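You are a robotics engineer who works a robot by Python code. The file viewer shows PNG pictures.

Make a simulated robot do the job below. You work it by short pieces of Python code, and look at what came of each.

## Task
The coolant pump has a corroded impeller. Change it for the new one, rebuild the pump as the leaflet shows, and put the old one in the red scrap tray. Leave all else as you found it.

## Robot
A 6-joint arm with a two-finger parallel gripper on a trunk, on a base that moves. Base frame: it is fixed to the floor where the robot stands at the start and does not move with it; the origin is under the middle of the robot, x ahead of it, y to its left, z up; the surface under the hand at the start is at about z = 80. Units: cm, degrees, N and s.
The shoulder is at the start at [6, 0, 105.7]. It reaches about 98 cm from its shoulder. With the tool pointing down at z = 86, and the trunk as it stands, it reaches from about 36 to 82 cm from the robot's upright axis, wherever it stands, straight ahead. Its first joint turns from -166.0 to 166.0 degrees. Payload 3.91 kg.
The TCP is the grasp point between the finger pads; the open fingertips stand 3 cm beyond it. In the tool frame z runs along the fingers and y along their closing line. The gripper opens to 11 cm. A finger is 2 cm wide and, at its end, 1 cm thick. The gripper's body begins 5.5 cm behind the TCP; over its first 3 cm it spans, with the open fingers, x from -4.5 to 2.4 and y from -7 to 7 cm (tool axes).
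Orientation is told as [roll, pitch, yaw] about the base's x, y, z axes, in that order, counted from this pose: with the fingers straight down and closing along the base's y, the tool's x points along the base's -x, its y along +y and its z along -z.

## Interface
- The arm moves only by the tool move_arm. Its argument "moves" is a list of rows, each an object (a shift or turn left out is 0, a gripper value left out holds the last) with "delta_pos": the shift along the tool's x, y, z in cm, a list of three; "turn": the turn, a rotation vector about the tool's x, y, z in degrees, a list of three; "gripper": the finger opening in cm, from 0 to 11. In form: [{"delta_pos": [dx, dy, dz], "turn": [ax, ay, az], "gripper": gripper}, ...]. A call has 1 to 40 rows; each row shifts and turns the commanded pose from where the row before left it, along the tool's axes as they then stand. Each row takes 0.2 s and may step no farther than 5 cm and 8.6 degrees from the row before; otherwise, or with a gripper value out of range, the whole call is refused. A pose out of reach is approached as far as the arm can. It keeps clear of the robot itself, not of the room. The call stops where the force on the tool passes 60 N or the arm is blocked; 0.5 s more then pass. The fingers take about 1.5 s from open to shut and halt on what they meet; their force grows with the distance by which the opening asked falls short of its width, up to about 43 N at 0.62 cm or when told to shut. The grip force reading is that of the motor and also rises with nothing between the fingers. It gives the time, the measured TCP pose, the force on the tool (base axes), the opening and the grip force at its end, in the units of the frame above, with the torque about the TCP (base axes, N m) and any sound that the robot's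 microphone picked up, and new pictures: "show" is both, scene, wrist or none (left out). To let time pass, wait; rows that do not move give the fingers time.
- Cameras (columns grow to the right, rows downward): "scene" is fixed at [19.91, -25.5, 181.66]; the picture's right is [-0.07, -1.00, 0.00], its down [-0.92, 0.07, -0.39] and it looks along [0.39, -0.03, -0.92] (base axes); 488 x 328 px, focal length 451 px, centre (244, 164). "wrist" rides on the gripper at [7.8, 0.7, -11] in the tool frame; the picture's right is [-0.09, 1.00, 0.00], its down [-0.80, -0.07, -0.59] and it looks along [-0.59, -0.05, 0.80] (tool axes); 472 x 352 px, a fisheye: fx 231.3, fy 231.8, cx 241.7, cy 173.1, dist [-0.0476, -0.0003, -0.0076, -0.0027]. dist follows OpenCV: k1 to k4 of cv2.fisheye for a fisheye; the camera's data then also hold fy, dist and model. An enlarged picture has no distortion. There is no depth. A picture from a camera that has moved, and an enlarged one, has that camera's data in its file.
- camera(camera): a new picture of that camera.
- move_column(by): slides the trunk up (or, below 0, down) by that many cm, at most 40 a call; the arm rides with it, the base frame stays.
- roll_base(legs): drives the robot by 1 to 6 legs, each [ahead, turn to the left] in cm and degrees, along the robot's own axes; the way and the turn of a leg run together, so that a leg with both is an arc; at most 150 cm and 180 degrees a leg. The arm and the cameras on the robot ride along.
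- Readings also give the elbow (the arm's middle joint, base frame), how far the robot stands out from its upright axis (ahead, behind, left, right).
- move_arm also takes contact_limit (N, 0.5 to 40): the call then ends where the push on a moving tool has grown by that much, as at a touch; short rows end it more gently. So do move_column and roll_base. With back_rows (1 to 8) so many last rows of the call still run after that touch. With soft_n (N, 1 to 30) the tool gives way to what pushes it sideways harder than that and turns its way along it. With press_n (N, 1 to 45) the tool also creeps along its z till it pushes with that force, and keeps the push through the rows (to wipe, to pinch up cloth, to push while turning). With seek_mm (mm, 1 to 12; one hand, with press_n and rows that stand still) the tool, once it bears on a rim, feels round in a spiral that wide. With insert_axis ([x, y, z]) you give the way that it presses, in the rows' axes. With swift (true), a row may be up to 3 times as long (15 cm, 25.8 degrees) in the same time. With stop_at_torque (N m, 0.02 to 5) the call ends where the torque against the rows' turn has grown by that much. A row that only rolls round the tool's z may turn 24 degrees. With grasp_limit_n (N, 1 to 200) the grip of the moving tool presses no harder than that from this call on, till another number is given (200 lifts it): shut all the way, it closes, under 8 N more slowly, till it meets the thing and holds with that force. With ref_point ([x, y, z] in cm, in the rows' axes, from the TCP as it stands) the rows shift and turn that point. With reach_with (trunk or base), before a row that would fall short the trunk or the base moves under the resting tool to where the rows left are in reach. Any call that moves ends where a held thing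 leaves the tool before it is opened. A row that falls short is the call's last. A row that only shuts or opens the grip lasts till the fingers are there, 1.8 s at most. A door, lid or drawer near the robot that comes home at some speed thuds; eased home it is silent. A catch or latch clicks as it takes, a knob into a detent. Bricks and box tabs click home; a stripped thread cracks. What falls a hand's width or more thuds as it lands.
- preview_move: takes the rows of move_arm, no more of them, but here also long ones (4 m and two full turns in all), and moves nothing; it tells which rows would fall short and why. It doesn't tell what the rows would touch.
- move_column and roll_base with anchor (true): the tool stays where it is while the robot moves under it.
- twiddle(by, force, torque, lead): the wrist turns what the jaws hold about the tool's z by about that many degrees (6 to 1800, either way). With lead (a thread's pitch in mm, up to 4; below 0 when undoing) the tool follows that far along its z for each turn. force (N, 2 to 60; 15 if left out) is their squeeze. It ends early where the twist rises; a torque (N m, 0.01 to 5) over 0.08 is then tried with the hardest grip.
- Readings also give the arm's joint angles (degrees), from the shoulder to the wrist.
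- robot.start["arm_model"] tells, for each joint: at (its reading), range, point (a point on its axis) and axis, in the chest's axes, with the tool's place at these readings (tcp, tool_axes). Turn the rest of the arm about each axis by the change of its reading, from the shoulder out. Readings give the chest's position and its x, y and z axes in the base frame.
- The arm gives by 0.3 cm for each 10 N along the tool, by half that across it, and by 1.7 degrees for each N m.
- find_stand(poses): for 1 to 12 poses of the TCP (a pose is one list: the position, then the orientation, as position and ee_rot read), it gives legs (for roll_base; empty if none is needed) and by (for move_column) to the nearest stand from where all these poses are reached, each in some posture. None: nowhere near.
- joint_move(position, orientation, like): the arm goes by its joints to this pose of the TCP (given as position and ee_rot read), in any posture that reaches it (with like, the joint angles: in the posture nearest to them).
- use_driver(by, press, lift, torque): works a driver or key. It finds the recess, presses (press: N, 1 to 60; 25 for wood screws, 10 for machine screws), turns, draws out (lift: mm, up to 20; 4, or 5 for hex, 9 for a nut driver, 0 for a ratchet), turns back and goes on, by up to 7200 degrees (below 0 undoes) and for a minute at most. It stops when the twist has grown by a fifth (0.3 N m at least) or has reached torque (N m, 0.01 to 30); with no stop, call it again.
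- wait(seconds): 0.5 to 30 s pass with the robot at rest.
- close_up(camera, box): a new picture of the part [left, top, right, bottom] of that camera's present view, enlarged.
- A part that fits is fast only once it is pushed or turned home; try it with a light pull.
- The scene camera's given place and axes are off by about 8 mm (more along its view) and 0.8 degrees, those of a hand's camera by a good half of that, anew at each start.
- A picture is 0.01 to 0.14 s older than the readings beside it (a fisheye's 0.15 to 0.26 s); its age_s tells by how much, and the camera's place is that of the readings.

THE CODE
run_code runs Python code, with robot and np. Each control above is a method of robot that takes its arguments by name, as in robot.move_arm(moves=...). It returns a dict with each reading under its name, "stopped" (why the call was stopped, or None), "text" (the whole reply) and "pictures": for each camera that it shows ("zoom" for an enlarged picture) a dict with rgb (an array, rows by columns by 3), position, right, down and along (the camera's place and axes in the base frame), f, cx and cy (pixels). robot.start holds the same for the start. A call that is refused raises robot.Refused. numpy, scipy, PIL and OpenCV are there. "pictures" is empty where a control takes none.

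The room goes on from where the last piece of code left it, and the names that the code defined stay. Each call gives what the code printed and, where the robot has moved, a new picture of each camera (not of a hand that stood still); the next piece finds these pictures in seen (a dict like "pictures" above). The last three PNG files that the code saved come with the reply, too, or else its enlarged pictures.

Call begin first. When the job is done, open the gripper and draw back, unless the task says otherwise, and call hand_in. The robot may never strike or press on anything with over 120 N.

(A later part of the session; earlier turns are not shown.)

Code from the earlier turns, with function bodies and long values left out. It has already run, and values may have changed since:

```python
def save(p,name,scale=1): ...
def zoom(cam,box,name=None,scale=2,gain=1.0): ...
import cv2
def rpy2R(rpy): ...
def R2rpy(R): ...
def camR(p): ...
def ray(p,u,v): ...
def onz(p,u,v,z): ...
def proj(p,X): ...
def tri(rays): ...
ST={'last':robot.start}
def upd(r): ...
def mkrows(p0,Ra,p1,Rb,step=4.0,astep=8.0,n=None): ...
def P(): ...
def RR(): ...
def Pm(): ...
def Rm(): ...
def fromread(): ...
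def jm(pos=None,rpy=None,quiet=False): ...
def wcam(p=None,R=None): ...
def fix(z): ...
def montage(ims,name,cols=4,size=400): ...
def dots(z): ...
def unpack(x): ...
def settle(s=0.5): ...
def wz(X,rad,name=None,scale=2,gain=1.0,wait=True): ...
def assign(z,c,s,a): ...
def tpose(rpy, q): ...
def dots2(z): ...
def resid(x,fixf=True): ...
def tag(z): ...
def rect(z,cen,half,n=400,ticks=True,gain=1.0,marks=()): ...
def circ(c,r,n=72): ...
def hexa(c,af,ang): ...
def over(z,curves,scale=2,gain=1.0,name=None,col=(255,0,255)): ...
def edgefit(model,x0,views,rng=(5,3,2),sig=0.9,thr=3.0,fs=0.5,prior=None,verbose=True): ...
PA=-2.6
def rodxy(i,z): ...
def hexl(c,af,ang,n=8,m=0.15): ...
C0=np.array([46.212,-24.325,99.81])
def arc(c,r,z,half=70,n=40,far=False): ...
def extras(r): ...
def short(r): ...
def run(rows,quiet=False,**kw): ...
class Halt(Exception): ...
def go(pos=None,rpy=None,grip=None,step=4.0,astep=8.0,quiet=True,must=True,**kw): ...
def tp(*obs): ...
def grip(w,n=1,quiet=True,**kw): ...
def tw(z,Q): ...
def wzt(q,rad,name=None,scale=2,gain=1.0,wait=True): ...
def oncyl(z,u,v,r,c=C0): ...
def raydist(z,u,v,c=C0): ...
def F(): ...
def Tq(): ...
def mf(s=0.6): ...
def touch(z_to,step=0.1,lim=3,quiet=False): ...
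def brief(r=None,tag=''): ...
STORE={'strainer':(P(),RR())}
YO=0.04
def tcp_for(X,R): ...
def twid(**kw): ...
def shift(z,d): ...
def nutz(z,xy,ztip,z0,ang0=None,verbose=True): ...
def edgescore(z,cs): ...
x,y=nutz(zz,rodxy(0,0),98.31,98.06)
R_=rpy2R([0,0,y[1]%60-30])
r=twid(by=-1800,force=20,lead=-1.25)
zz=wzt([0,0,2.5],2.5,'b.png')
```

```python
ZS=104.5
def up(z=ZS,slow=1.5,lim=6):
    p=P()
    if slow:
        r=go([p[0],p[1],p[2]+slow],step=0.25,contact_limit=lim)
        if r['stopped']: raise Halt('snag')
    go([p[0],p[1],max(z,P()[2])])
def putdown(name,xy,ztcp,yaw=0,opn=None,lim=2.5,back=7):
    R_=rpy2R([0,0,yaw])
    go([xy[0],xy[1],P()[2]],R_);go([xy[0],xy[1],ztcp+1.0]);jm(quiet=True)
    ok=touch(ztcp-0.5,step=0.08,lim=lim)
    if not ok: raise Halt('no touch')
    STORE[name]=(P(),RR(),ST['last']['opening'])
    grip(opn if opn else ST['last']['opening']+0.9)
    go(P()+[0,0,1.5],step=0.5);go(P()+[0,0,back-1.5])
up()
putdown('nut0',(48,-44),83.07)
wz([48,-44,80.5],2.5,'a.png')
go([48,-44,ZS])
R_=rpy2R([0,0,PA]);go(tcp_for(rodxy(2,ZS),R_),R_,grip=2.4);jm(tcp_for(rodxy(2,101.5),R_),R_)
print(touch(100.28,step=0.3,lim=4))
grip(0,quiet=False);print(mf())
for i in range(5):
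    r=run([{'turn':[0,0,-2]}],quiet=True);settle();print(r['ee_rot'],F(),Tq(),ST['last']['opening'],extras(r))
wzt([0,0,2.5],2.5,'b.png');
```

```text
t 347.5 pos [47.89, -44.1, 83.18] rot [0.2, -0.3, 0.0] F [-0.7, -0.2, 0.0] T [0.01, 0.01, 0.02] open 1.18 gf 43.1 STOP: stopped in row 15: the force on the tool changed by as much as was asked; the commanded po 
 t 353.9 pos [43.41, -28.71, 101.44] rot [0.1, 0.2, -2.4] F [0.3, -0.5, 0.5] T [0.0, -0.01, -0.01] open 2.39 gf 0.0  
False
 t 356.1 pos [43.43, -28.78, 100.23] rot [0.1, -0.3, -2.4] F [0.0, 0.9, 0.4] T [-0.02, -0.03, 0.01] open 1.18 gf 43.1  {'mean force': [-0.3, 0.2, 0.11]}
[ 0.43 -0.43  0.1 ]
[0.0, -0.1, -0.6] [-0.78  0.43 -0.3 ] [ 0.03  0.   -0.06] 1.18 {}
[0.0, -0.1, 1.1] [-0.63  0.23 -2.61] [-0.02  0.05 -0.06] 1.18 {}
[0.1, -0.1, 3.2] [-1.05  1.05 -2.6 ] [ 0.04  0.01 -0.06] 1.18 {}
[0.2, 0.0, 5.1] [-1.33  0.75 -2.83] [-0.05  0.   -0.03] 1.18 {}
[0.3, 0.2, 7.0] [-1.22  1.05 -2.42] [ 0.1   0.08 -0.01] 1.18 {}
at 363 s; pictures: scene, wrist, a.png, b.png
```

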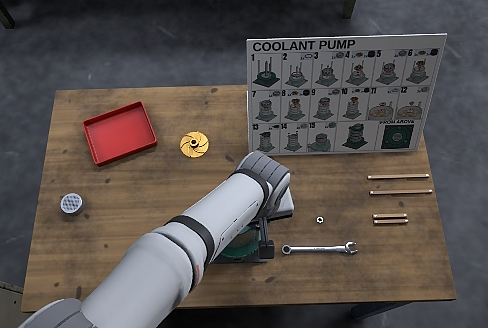

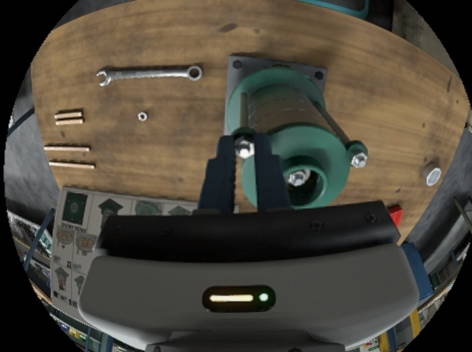

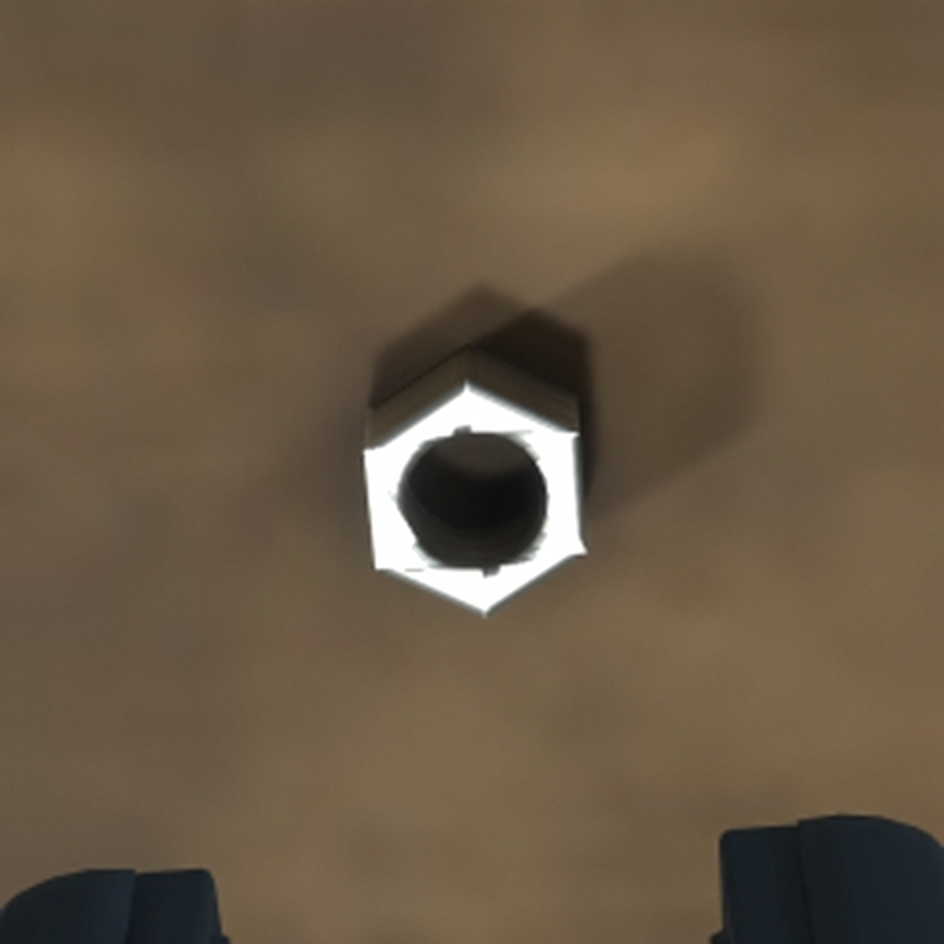

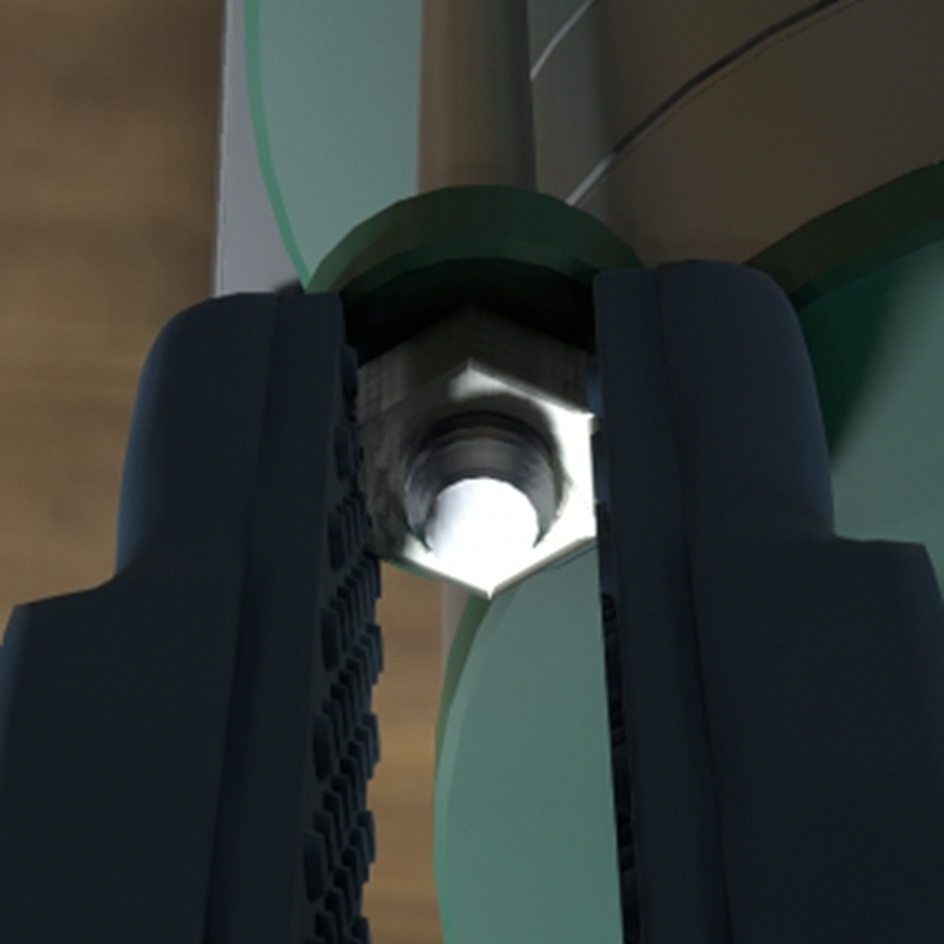

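```python
r=twid(by=-1800,force=20,lead=-1.25)
wzt([0,0,2.5],2.5,'a.png')
assert 'come off' in (r['stopped'] or '')
up()
putdown('nut2',(48,-49),83.07)
go([48,-46,ZS])
R_=rpy2R([0,0,PA]);go(tcp_for(rodxy(1,ZS),R_),R_,grip=2.4);jm(tcp_for(rodxy(1,101.5),R_),R_)
print(touch(100.28,step=0.3,lim=4))
grip(0,quiet=False);print(mf())
for i in range(5):
    r=run([{'turn':[0,0,-2]}],quiet=True);settle();print(r['ee_rot'],F(),Tq(),ST['last']['opening'],extras(r))
wzt([0,0,2.5],2.5,'b.png');
```

```text
t 430.5 pos [43.29, -28.79, 100.64] rot [0.6, -0.2, 107.4] F [0.6, 0.3, -0.7] T [0.02, 0.0, -0.01] open 2.04 gf 0.0  {'mean force': [-0.03, -0.08, -0.06], 'fingers rolled': -1000.0, 'strokes': 7}
Traceback (most recent call last):
  File "code33", line 4, in <module>
    assert 'come off' in (r['stopped'] or '')
           ^^^^^^^^^^^^^^^^^^^^^^^^^^^^^^^^^^
AssertionError
at 431 s; pictures: scene, wrist, a.png
```

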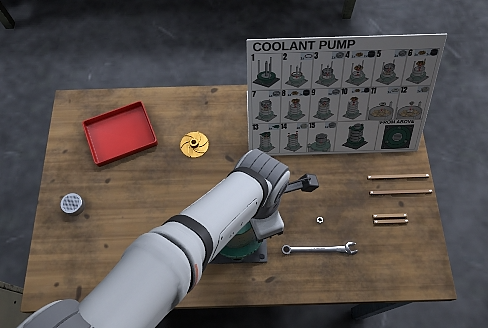

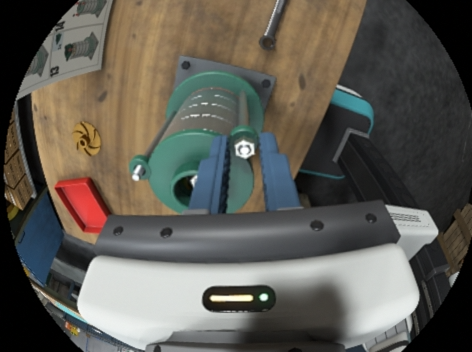

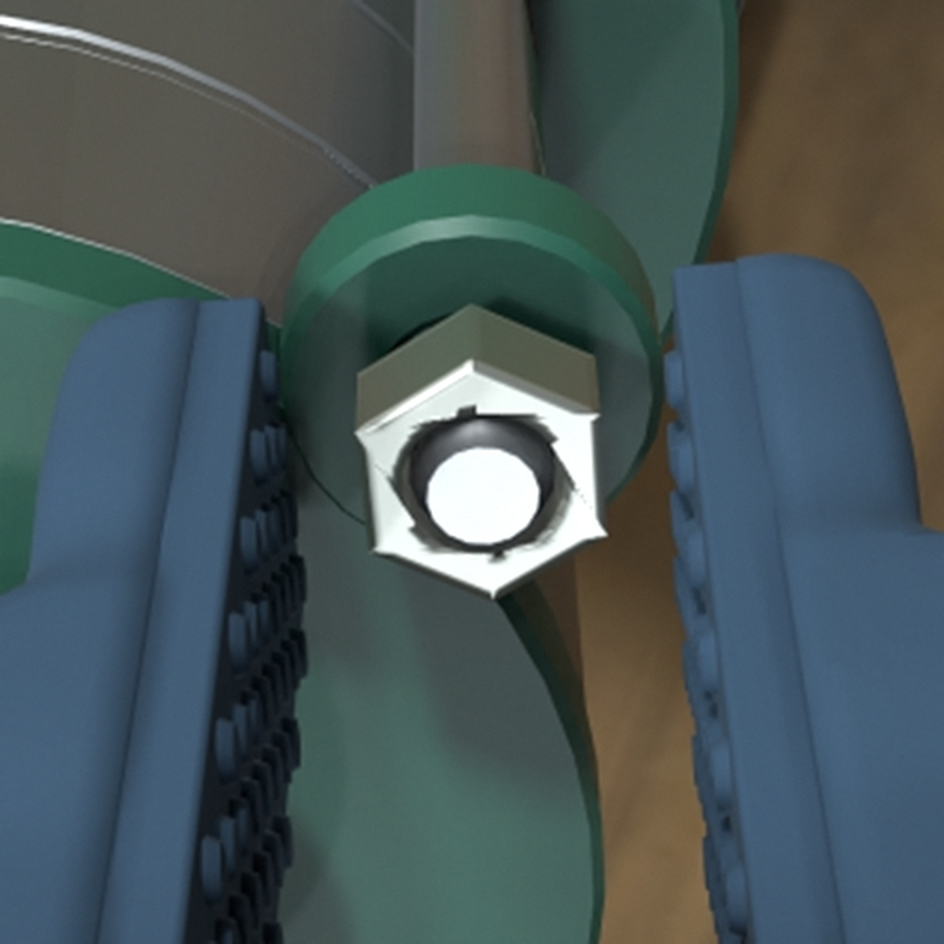

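```python
def yaw(): return R2rpy(RR())[2]
def undo(xy,ztcp0,done=0):
    for it in range(5):
        r=twid(by=-1800,force=20,lead=-1.25)
        done+=-r['fingers rolled']
        if r['stopped']: break
        R_=rpy2R([0,0,yaw()]);jm(tcp_for([xy[0],xy[1],ztcp0+done/360*0.125],R_),R_,quiet=True)
    print('total',done)
    if 'come off' not in (r['stopped'] or ''): raise Halt(r['stopped'])
R_=rpy2R([0,0,yaw()]);jm(tcp_for(rodxy(2,100.28+1010/360*.125),R_),R_)
undo(rodxy(2,0),100.28,1010)
wzt([0,0,2.5],2.5,'a.png')
up()
putdown('nut2',(48,-49),83.07)
go([48,-46,ZS])
R_=rpy2R([0,0,PA]);go(tcp_for(rodxy(1,ZS),R_),R_,grip=2.4);jm(tcp_for(rodxy(1,101.5),R_),R_)
print(touch(100.28,step=0.3,lim=4))
grip(0,quiet=False);print(mf())
for i in range(5):
    r=run([{'turn':[0,0,-2]}],quiet=True);settle();print(r['ee_rot'],F(),Tq(),ST['last']['opening'],extras(r))
wzt([0,0,2.5],2.5,'b.png');
```

```text
t 431.7 pos [43.43, -28.68, 100.55] rot [0.1, -0.1, 107.4] F [-1.0, 0.6, -0.1] T [0.0, -0.01, -0.02] open 2.04 gf 0.1  
 t 471.4 pos [43.41, -28.79, 101.41] rot [0.1, -0.2, 107.6] F [0.5, 1.0, -0.7] T [-0.03, -0.04, 0.01] open 1.24 gf 20.2 STOP: it has come off its thread and is still held {'fingers rolled': -540.0, 'strokes': 4}
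total 1550.0
 t 483.3 pos [48.04, -49.11, 83.08] rot [0.0, 0.0, 0.2] F [0.5, -0.2, 0.9] T [0.01, 0.03, -0.01] open 1.22 gf 42.6 STOP: stopped in row 15: the force on the tool changed by as much as was asked; the commanded po 
 t 490.2 pos [43.89, -19.84, 101.5] rot [0.0, 0.2, -2.5] F [-0.1, 0.6, 0.3] T [-0.01, -0.03, 0.02] open 2.4 gf 0.1  
False
 t 492.4 pos [43.89, -19.93, 100.22] rot [-0.1, 0.2, -2.5] F [-1.0, -3.4, -0.7] T [-0.04, -0.03, 0.03] open 1.22 gf 42.8  {'mean force': [-0.19, -1.36, -0.24]}
[-0.43 -2.62 -0.46]
[-0.3, 0.0, -0.6] [-0.57 -3.49  0.47] [-0.09  0.01  0.  ] 1.21 {}
[-0.1, 0.1, 1.2] [-0.67 -2.95  0.88] [-0.06 -0.05 -0.01] 1.21 {}
[-0.2, 0.2, 3.3] [-0.59 -2.94  0.42] [-0.02  0.01 -0.04] 1.21 {}
[-0.1, 0.1, 5.2] [-0.53 -3.12  0.21] [-0.06  0.08 -0.01] 1.21 {}
[-0.1, 0.0, 7.3] [-0.48 -3.45  0.53] [-0.05  0.05 -0.04] 1.21 {}
at 499 s; pictures: scene, wrist, a.png, b.png
```

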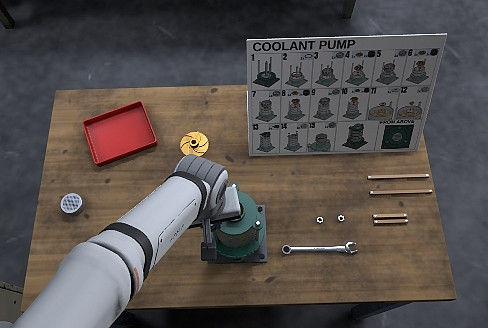

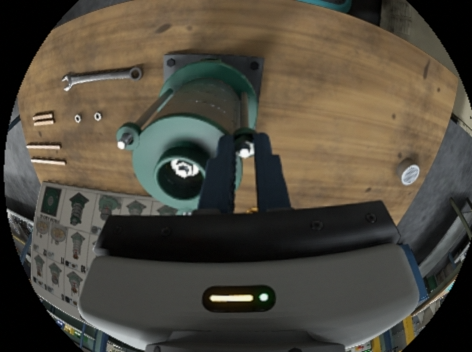

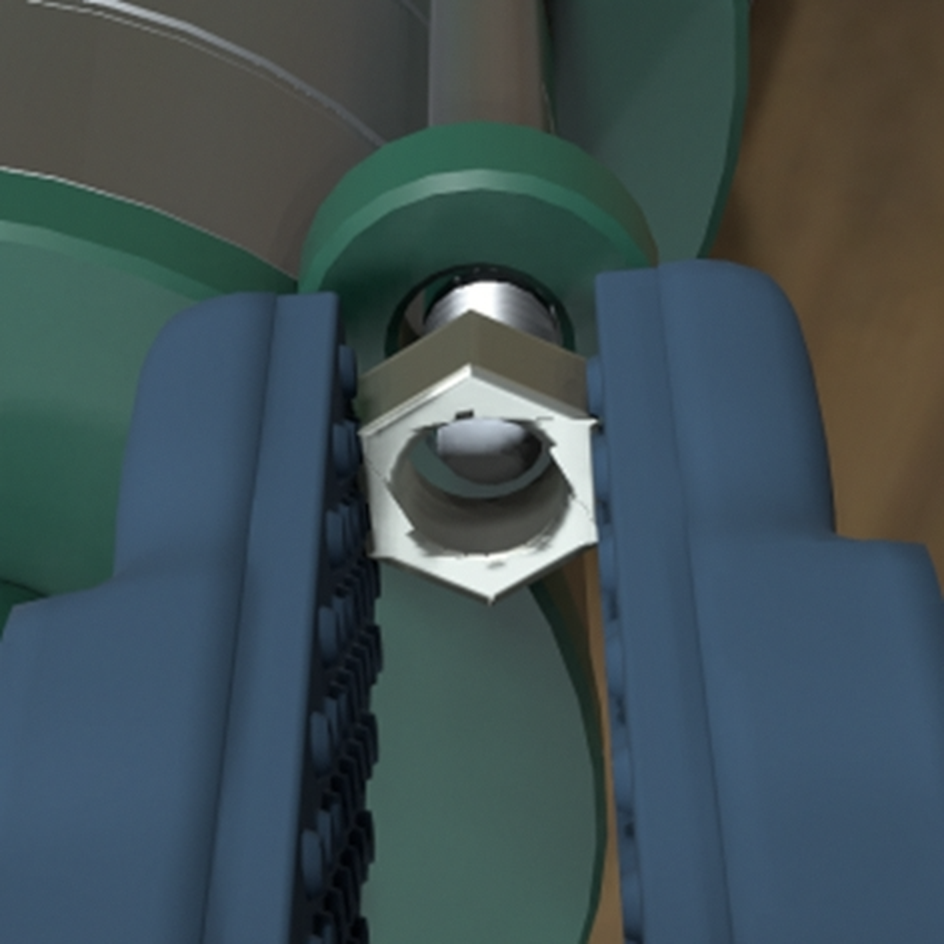

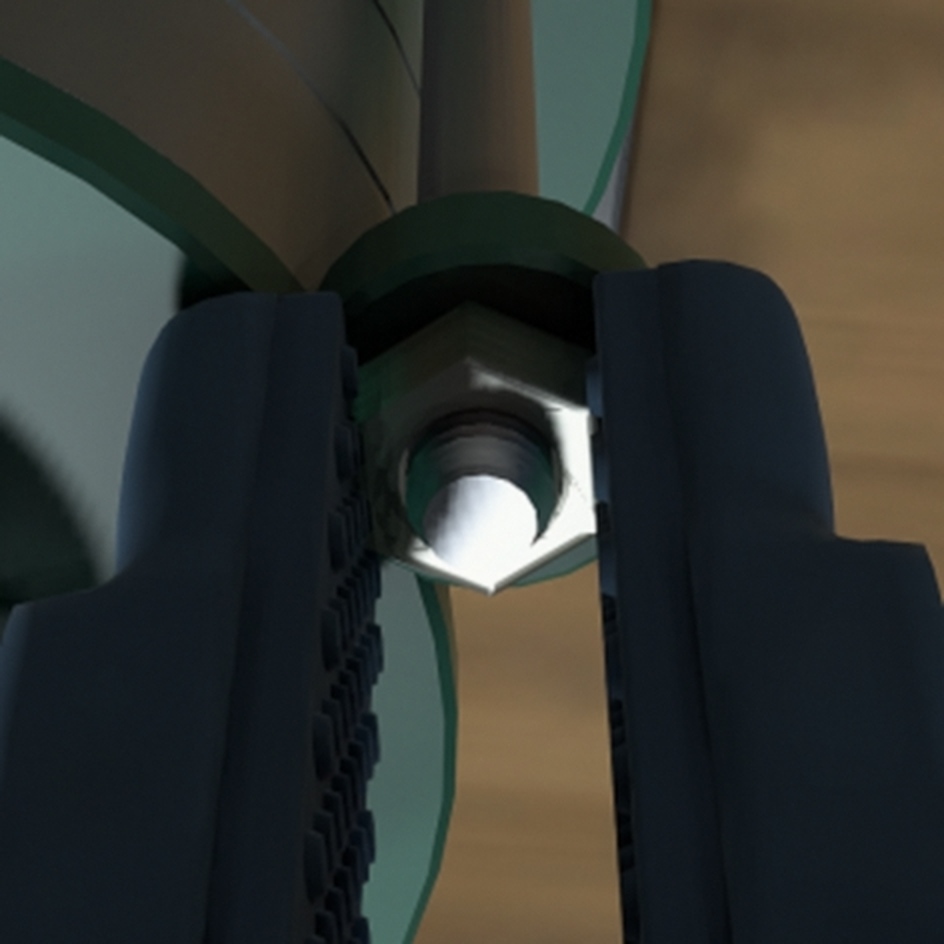

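```python
undo(rodxy(1,0),100.28,10)
up()
putdown('nut1',(53,-44),83.07)
go([50,-42,ZS]);go([44,-24.3,ZS],[0,0,PA],grip=5.6);jm()
V=[wz([46.2,-24.3,97.5],6.5)]
go([46.2,-22,ZS],[0,0,-90]);V.append(wz([46.2,-24.3,97.5],6.5))
go([46.2,-26,ZS],[0,0,60]);V.append(wz([46.2,-24.3,97.5],6.5))
montage([z['rgb'] for z in V],'a.png',2,800)
```

```text
t 568.7 pos [43.7, -19.77, 100.62] rot [0.7, -0.3, 117.2] F [0.9, -1.1, -0.7] T [-0.02, -0.02, 0.03] open 2.05 gf 0.1  {'mean force': [0.17, 0.18, 0.01], 'fingers rolled': -1010.0, 'strokes': 7}
 t 609.6 pos [43.77, -19.84, 101.17] rot [0.4, -0.1, 117.1] F [-0.3, -0.2, 0.0] T [-0.01, -0.01, 0.01] open 1.23 gf 21.0 STOP: it has come off its thread and is still held {'fingers rolled': -540.0, 'strokes': 4}
total 1560.0
 t 621.4 pos [53.03, -43.93, 83.01] rot [-0.1, 0.0, 0.2] F [0.5, -0.2, 0.5] T [0.02, -0.04, 0.01] open 1.19 gf 43.1 STOP: stopped in row 15: the force on the tool changed by as much as was asked; the commanded po 
 t 627.6 pos [44.0, -24.34, 104.63] rot [0.0, 0.2, -2.6] F [-0.4, -0.4, -0.4] T [-0.01, 0.0, -0.02] open 5.61 gf 0.1
at 636 s; pictures: scene, wrist, a.png
```

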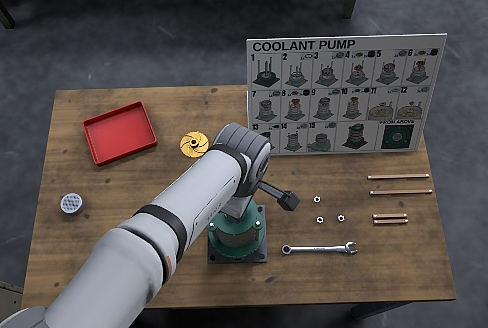

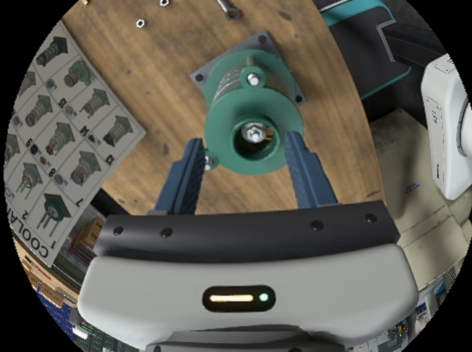

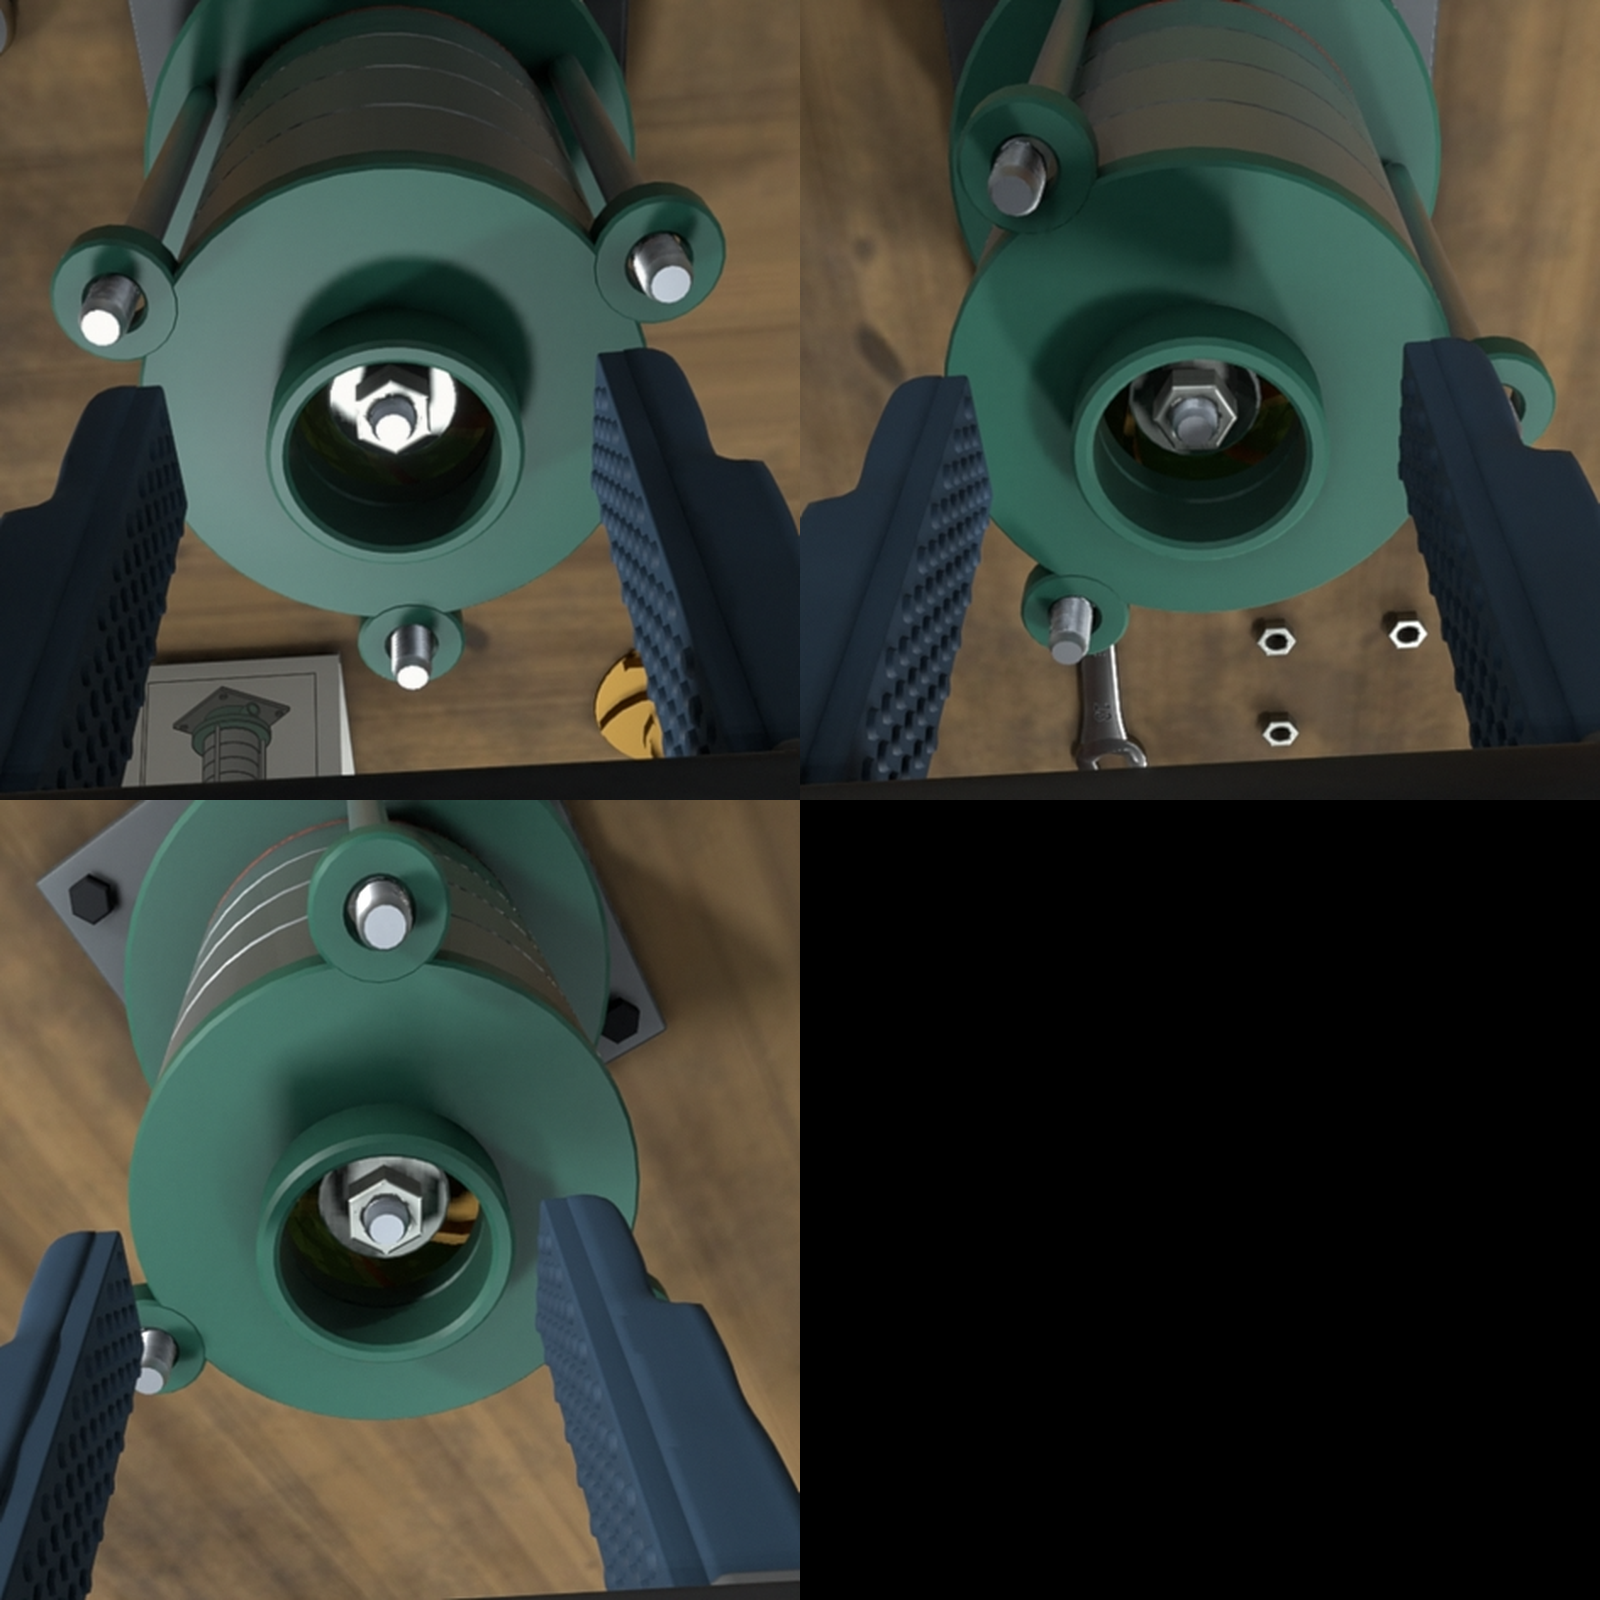

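```python
xn=edgefit(lambda x,z:[circ(x[:3],x[3])],np.r_[C0[:2],98.3,1.9],V,rng=(8,5,3,2))
R_=rpy2R([0,0,PA]);go(tcp_for([C0[0],C0[1],103],R_),R_);jm()
print(touch(100.3,step=0.3,lim=4))
grip(0,quiet=False);print(mf())
zc0=wzt([0,0,3],6.5,'a.png')
for i in range(4):
    r=go(P()+[0,0,0.15]);print(mf(),Tq(),extras(r))
    if abs(F()[2])>15: raise Halt('stuck')
up(slow=2.0)
print(mf());zc1=wzt([0,0,3],6.5,'b.png')
```

```text
fit [ 46.285 -24.374  98.249   1.95 ] n 151 med 0.5
 t 638.4 pos [46.27, -24.42, 103.04] rot [0.0, -0.1, -2.9] F [0.5, 0.1, 0.3] T [0.0, 0.0, 0.02] open 5.61 gf 0.0  
False
 t 641.7 pos [46.24, -24.38, 100.41] rot [0.0, -0.1, -2.8] F [0.4, 0.0, 0.2] T [-0.01, -0.01, 0.0] open 4.35 gf 42.5  {'mean force': [0.01, -0.33, 0.45]}
[-0.25 -0.38  0.63]
[-0.61  0.27 -2.32] [ 0.02  0.03 -0.01] {}
[ 0.08  0.48 -4.07] [0. 0. 0.] {}
[-0.11 -0.11 -4.18] [-0.01  0.08  0.05] {}
[-0.73  0.01 -4.05] [0.01 0.   0.05] {}
[ 0.21 -0.22 -4.05]
at 651 s; pictures: scene, wrist, a.png, b.png
```

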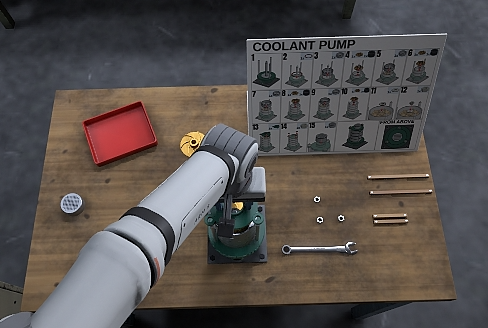

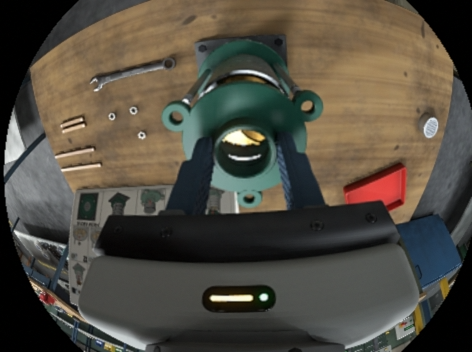

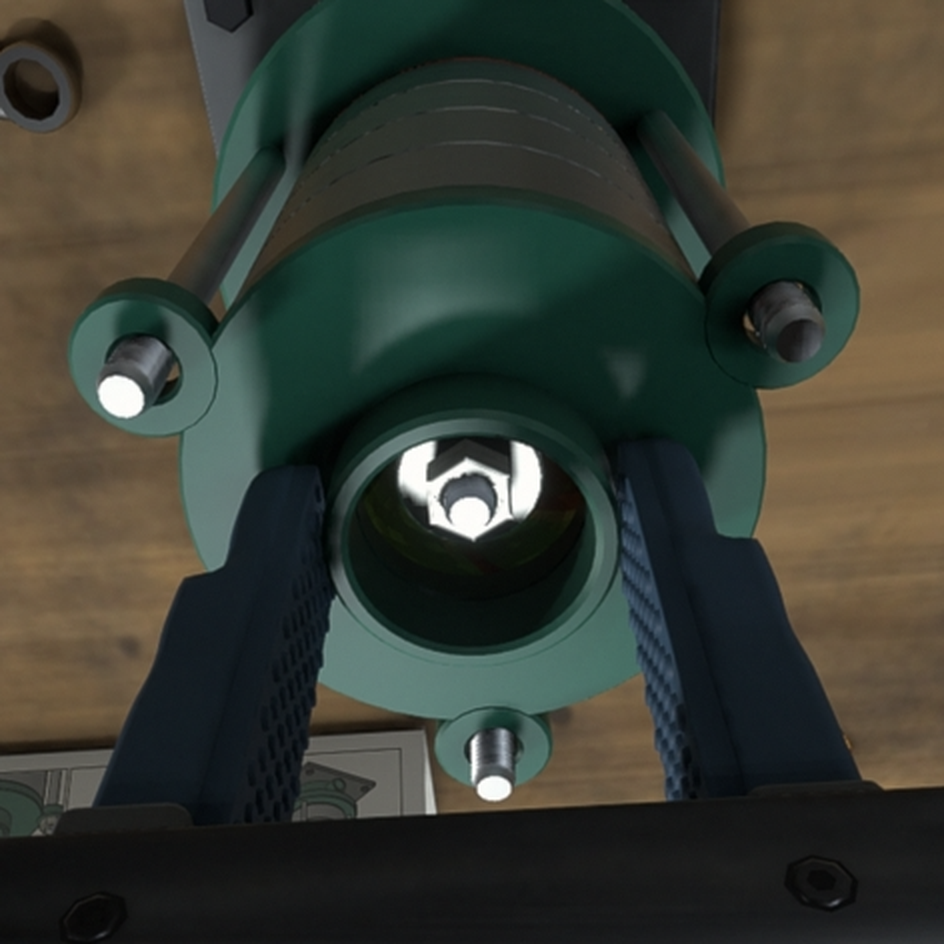

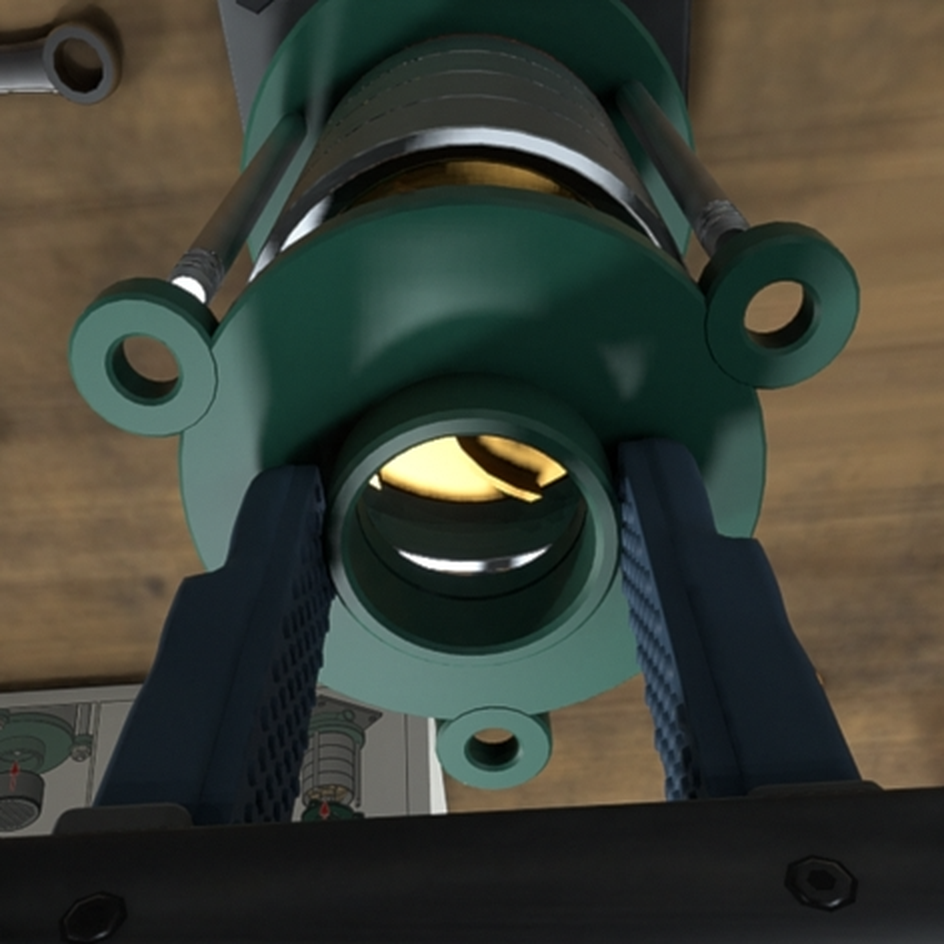

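```python
go(P()+[0,0,2])
def putdown(name,xy,ztcp,yaw=0,opn=None,lim=3,back=7,margin=1.0):
    R_=rpy2R([0,0,yaw])
    go([xy[0],xy[1],P()[2]],R_);go([xy[0],xy[1],ztcp+margin]);jm(quiet=True)
    ok=touch(ztcp-0.5,step=0.08,lim=lim)
    if not ok: raise Halt('no touch')
    STORE[name]=(P(),RR(),ST['last']['opening'])
    grip(opn if opn else min(11,ST['last']['opening']+0.9))
    go(P()+[0,0,1.5],step=0.5);go(P()+[0,0,back-1.5])
putdown('cover',(58,-8),83.82,yaw=PA,lim=5,margin=1.5)
wz([58,-8,81],7,'b.png')
go([55,-10,ZS]);go([45,-24.3,ZS],[0,0,PA],grip=7);jm()
V=[wz([46.2,-24.3,96],5.5)]
go([46.2,-23,ZS],[0,0,-90]);V.append(wz([46.2,-24.3,96],5.5))
go([46.2,-25,ZS],[0,0,60]);V.append(wz([46.2,-24.3,96],5.5))
go([42,-24.3,102.5],[0,-15,PA]);V.append(wz([46.2,-24.3,96],3))
montage([z['rgb'] for z in V],'a.png',2,800)
```

```text
t 661.8 pos [57.96, -7.98, 83.93] rot [0.0, -0.1, -2.8] F [-0.4, -0.9, -1.0] T [0.05, -0.11, -0.02] open 4.37 gf 43.1 STOP: stopped in row 21: the force on the tool changed by as much as was asked; the commanded po 
 t 668.1 pos [44.97, -24.33, 104.61] rot [0.0, 0.0, -2.8] F [0.4, -0.9, 0.9] T [0.02, -0.02, 0.02] open 7.05 gf 0.0
at 679 s; pictures: scene, wrist, b.png, a.png
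```

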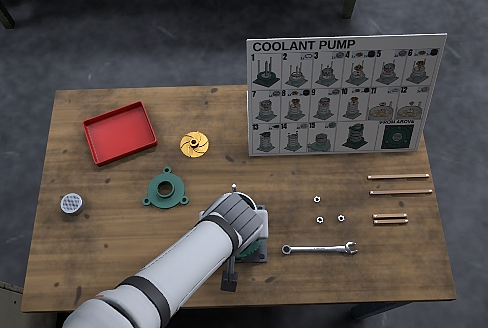

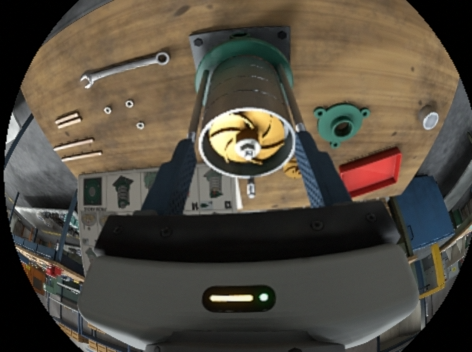

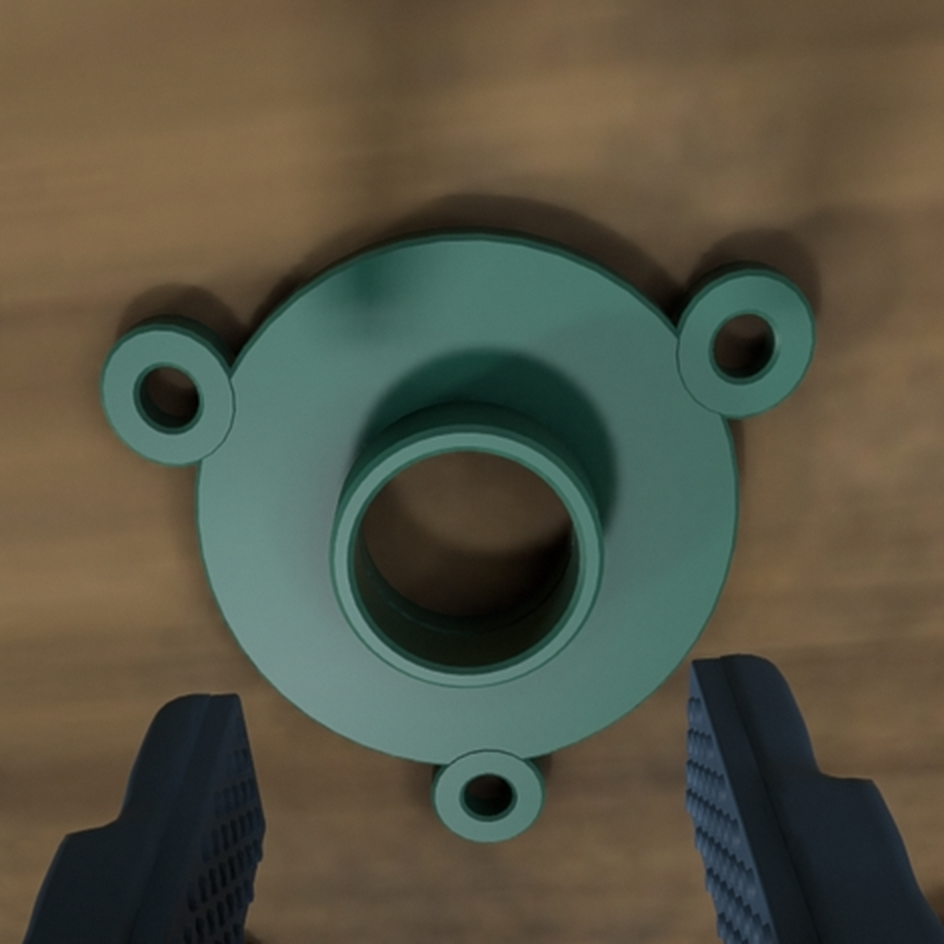

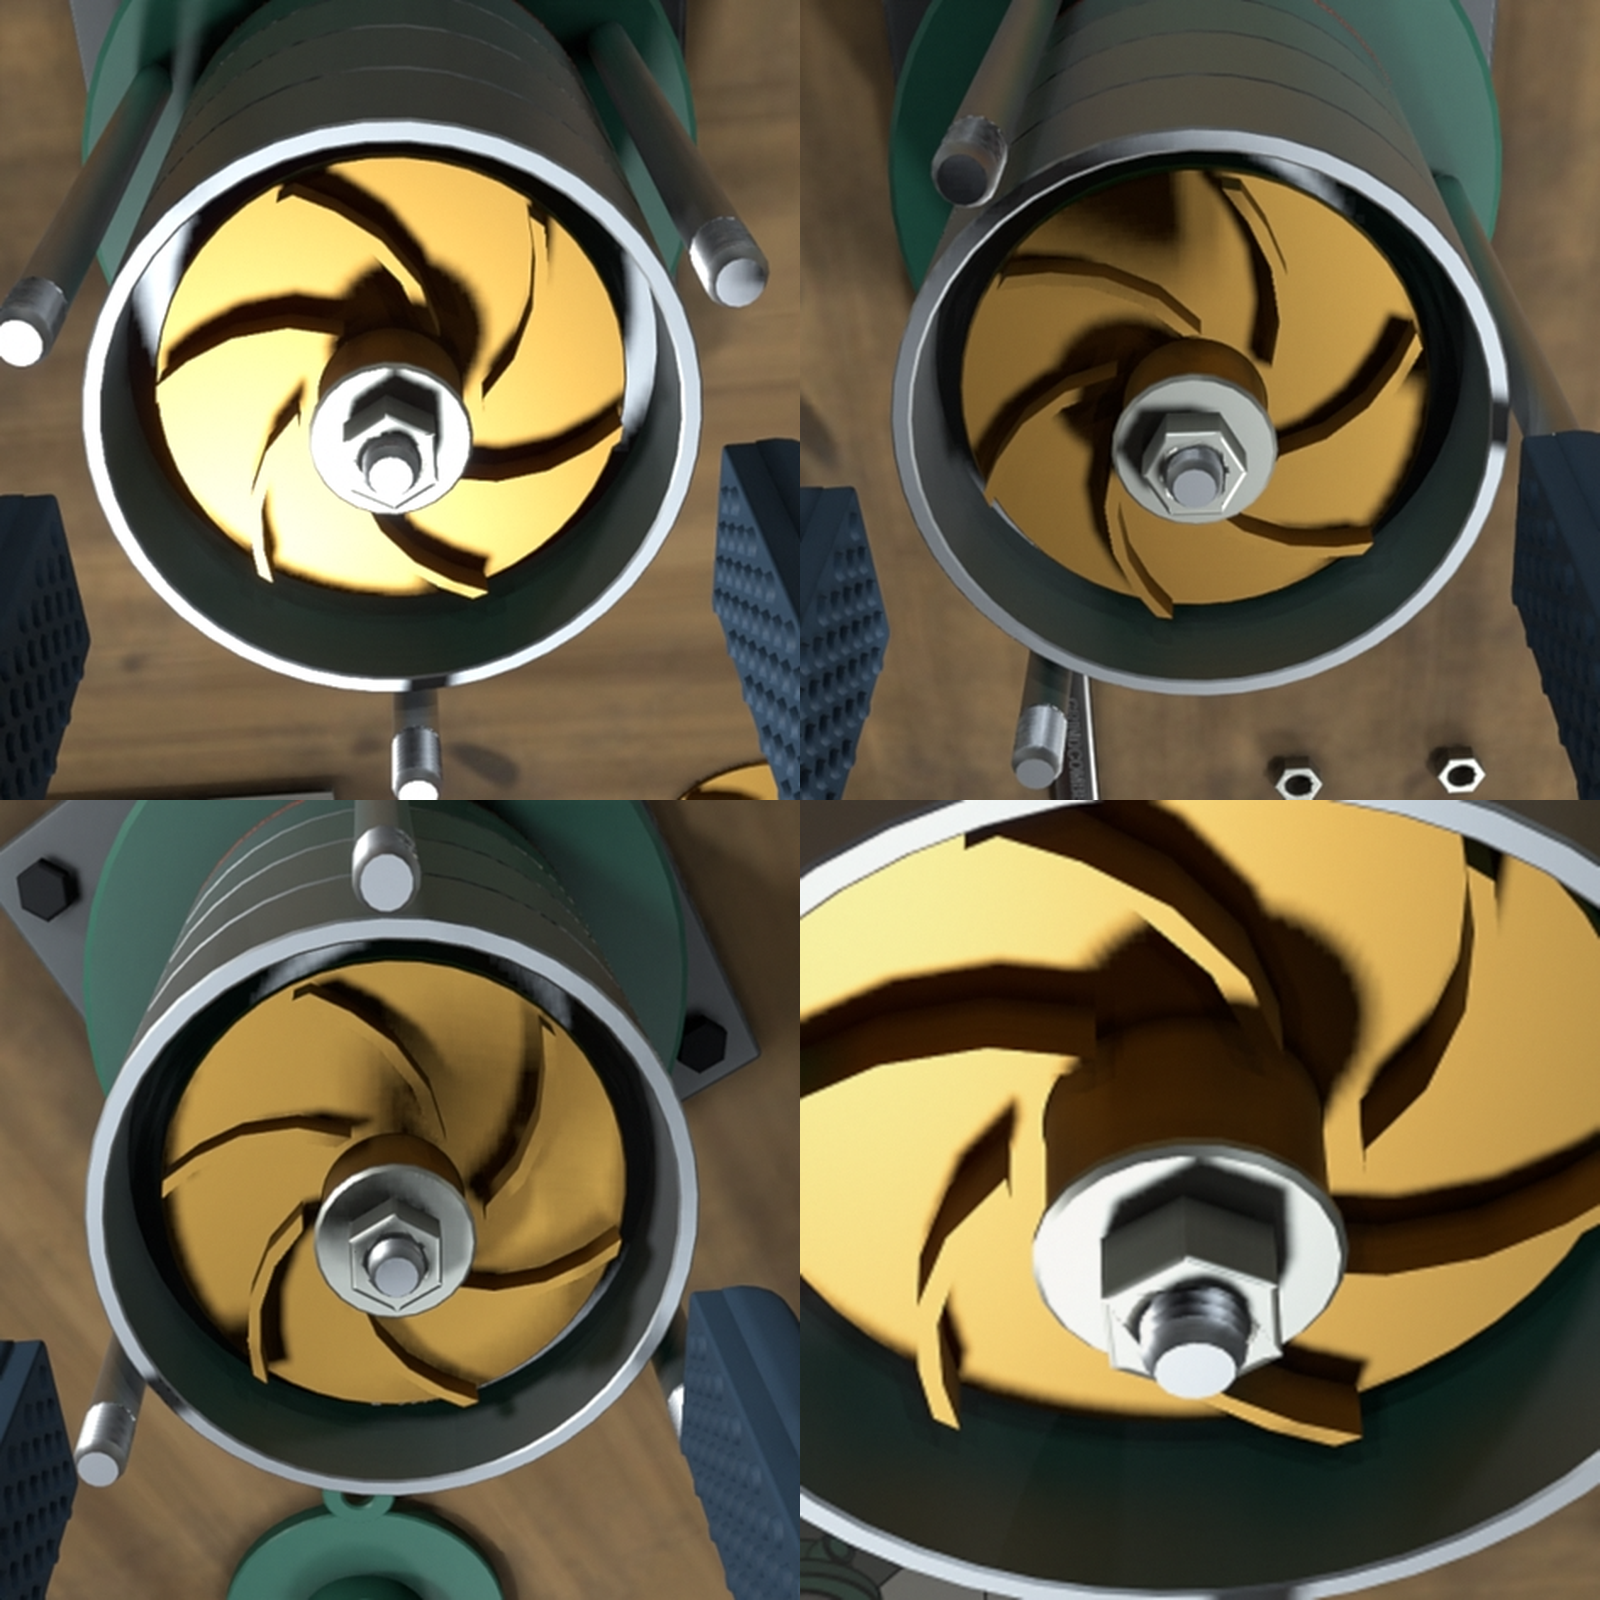

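```python
ZR=98.31
def align(z,extra=(),verbose=True,rng=(9,5,3)):
    def m(x,z_): return [circ(rodxy(i,ZR)-x,0.3,30) for i in range(3)]+[e-x for e in extra]
    x=edgefit(m,[0,0,0],[z],rng=rng,prior=[0.05]*3,verbose=False)
    shift(z,x)
    if verbose: print('align',x)
    return x
for z in V[:3]: align(z)
k=472/800
X,e=tp((V[0],392,475),(V[1],394,485),(V[2],397,473),(V[3],398,570));print(X,e)
xt=edgefit(lambda x,z:[circ(x[:3],x[3],30)],np.r_[X,0.3],V[:3],rng=(4,3,2))
xn=edgefit(lambda x,z:hexl(x[:3],x[3],x[4]),np.r_[xt[:2],xt[2]-0.5,1.26,27.4],V[:3],rng=(4,3,2))
xw=edgefit(lambda x,z:[arc(x[:3],x[3],z,130,far=True)],np.r_[xt[:2],xt[2]-1.17,1.2],V[:3],rng=(4,3,2))
xr=edgefit(lambda x,z:[circ(x[:3],x[3])],np.r_[xt[:2],96.4,4.15],V[:3],rng=(6,4,2))
xd=edgefit(lambda x,z:[circ(x[:3],x[3])],np.r_[xt[:2],xw[2]-1.55,3.56],V[:3],rng=(6,4,2))
montage([over(z,[circ(xt[:3],.3),hexa(xn[:3],xn[3],xn[4]),circ(xw[:3],xw[3]),circ(xr[:3],xr[3]),circ(xd[:3],xd[3])]) for z in V],'a.png',2,800)
```

```text
align [0.011 0.077 0.077]
align [0.071 0.093 0.072]
align [0.062 0.037 0.048]
[ 46.208 -24.33   97.572] [0.02 0.02 0.02 0.02]
fit [ 46.204 -24.32   97.695   0.305] n 74 med 0.29
fit [ 46.242 -24.32   97.198   1.269  27.483] n 135 med 0.25
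fit [ 46.212 -24.327  96.585   1.137] n 105 med 0.22
fit [ 46.303 -24.338  96.374   4.216] n 216 med 0.48
fit [ 46.222 -24.32   95.034   3.565] n 178 med 0.25
at 679 s; pictures: a.png
```

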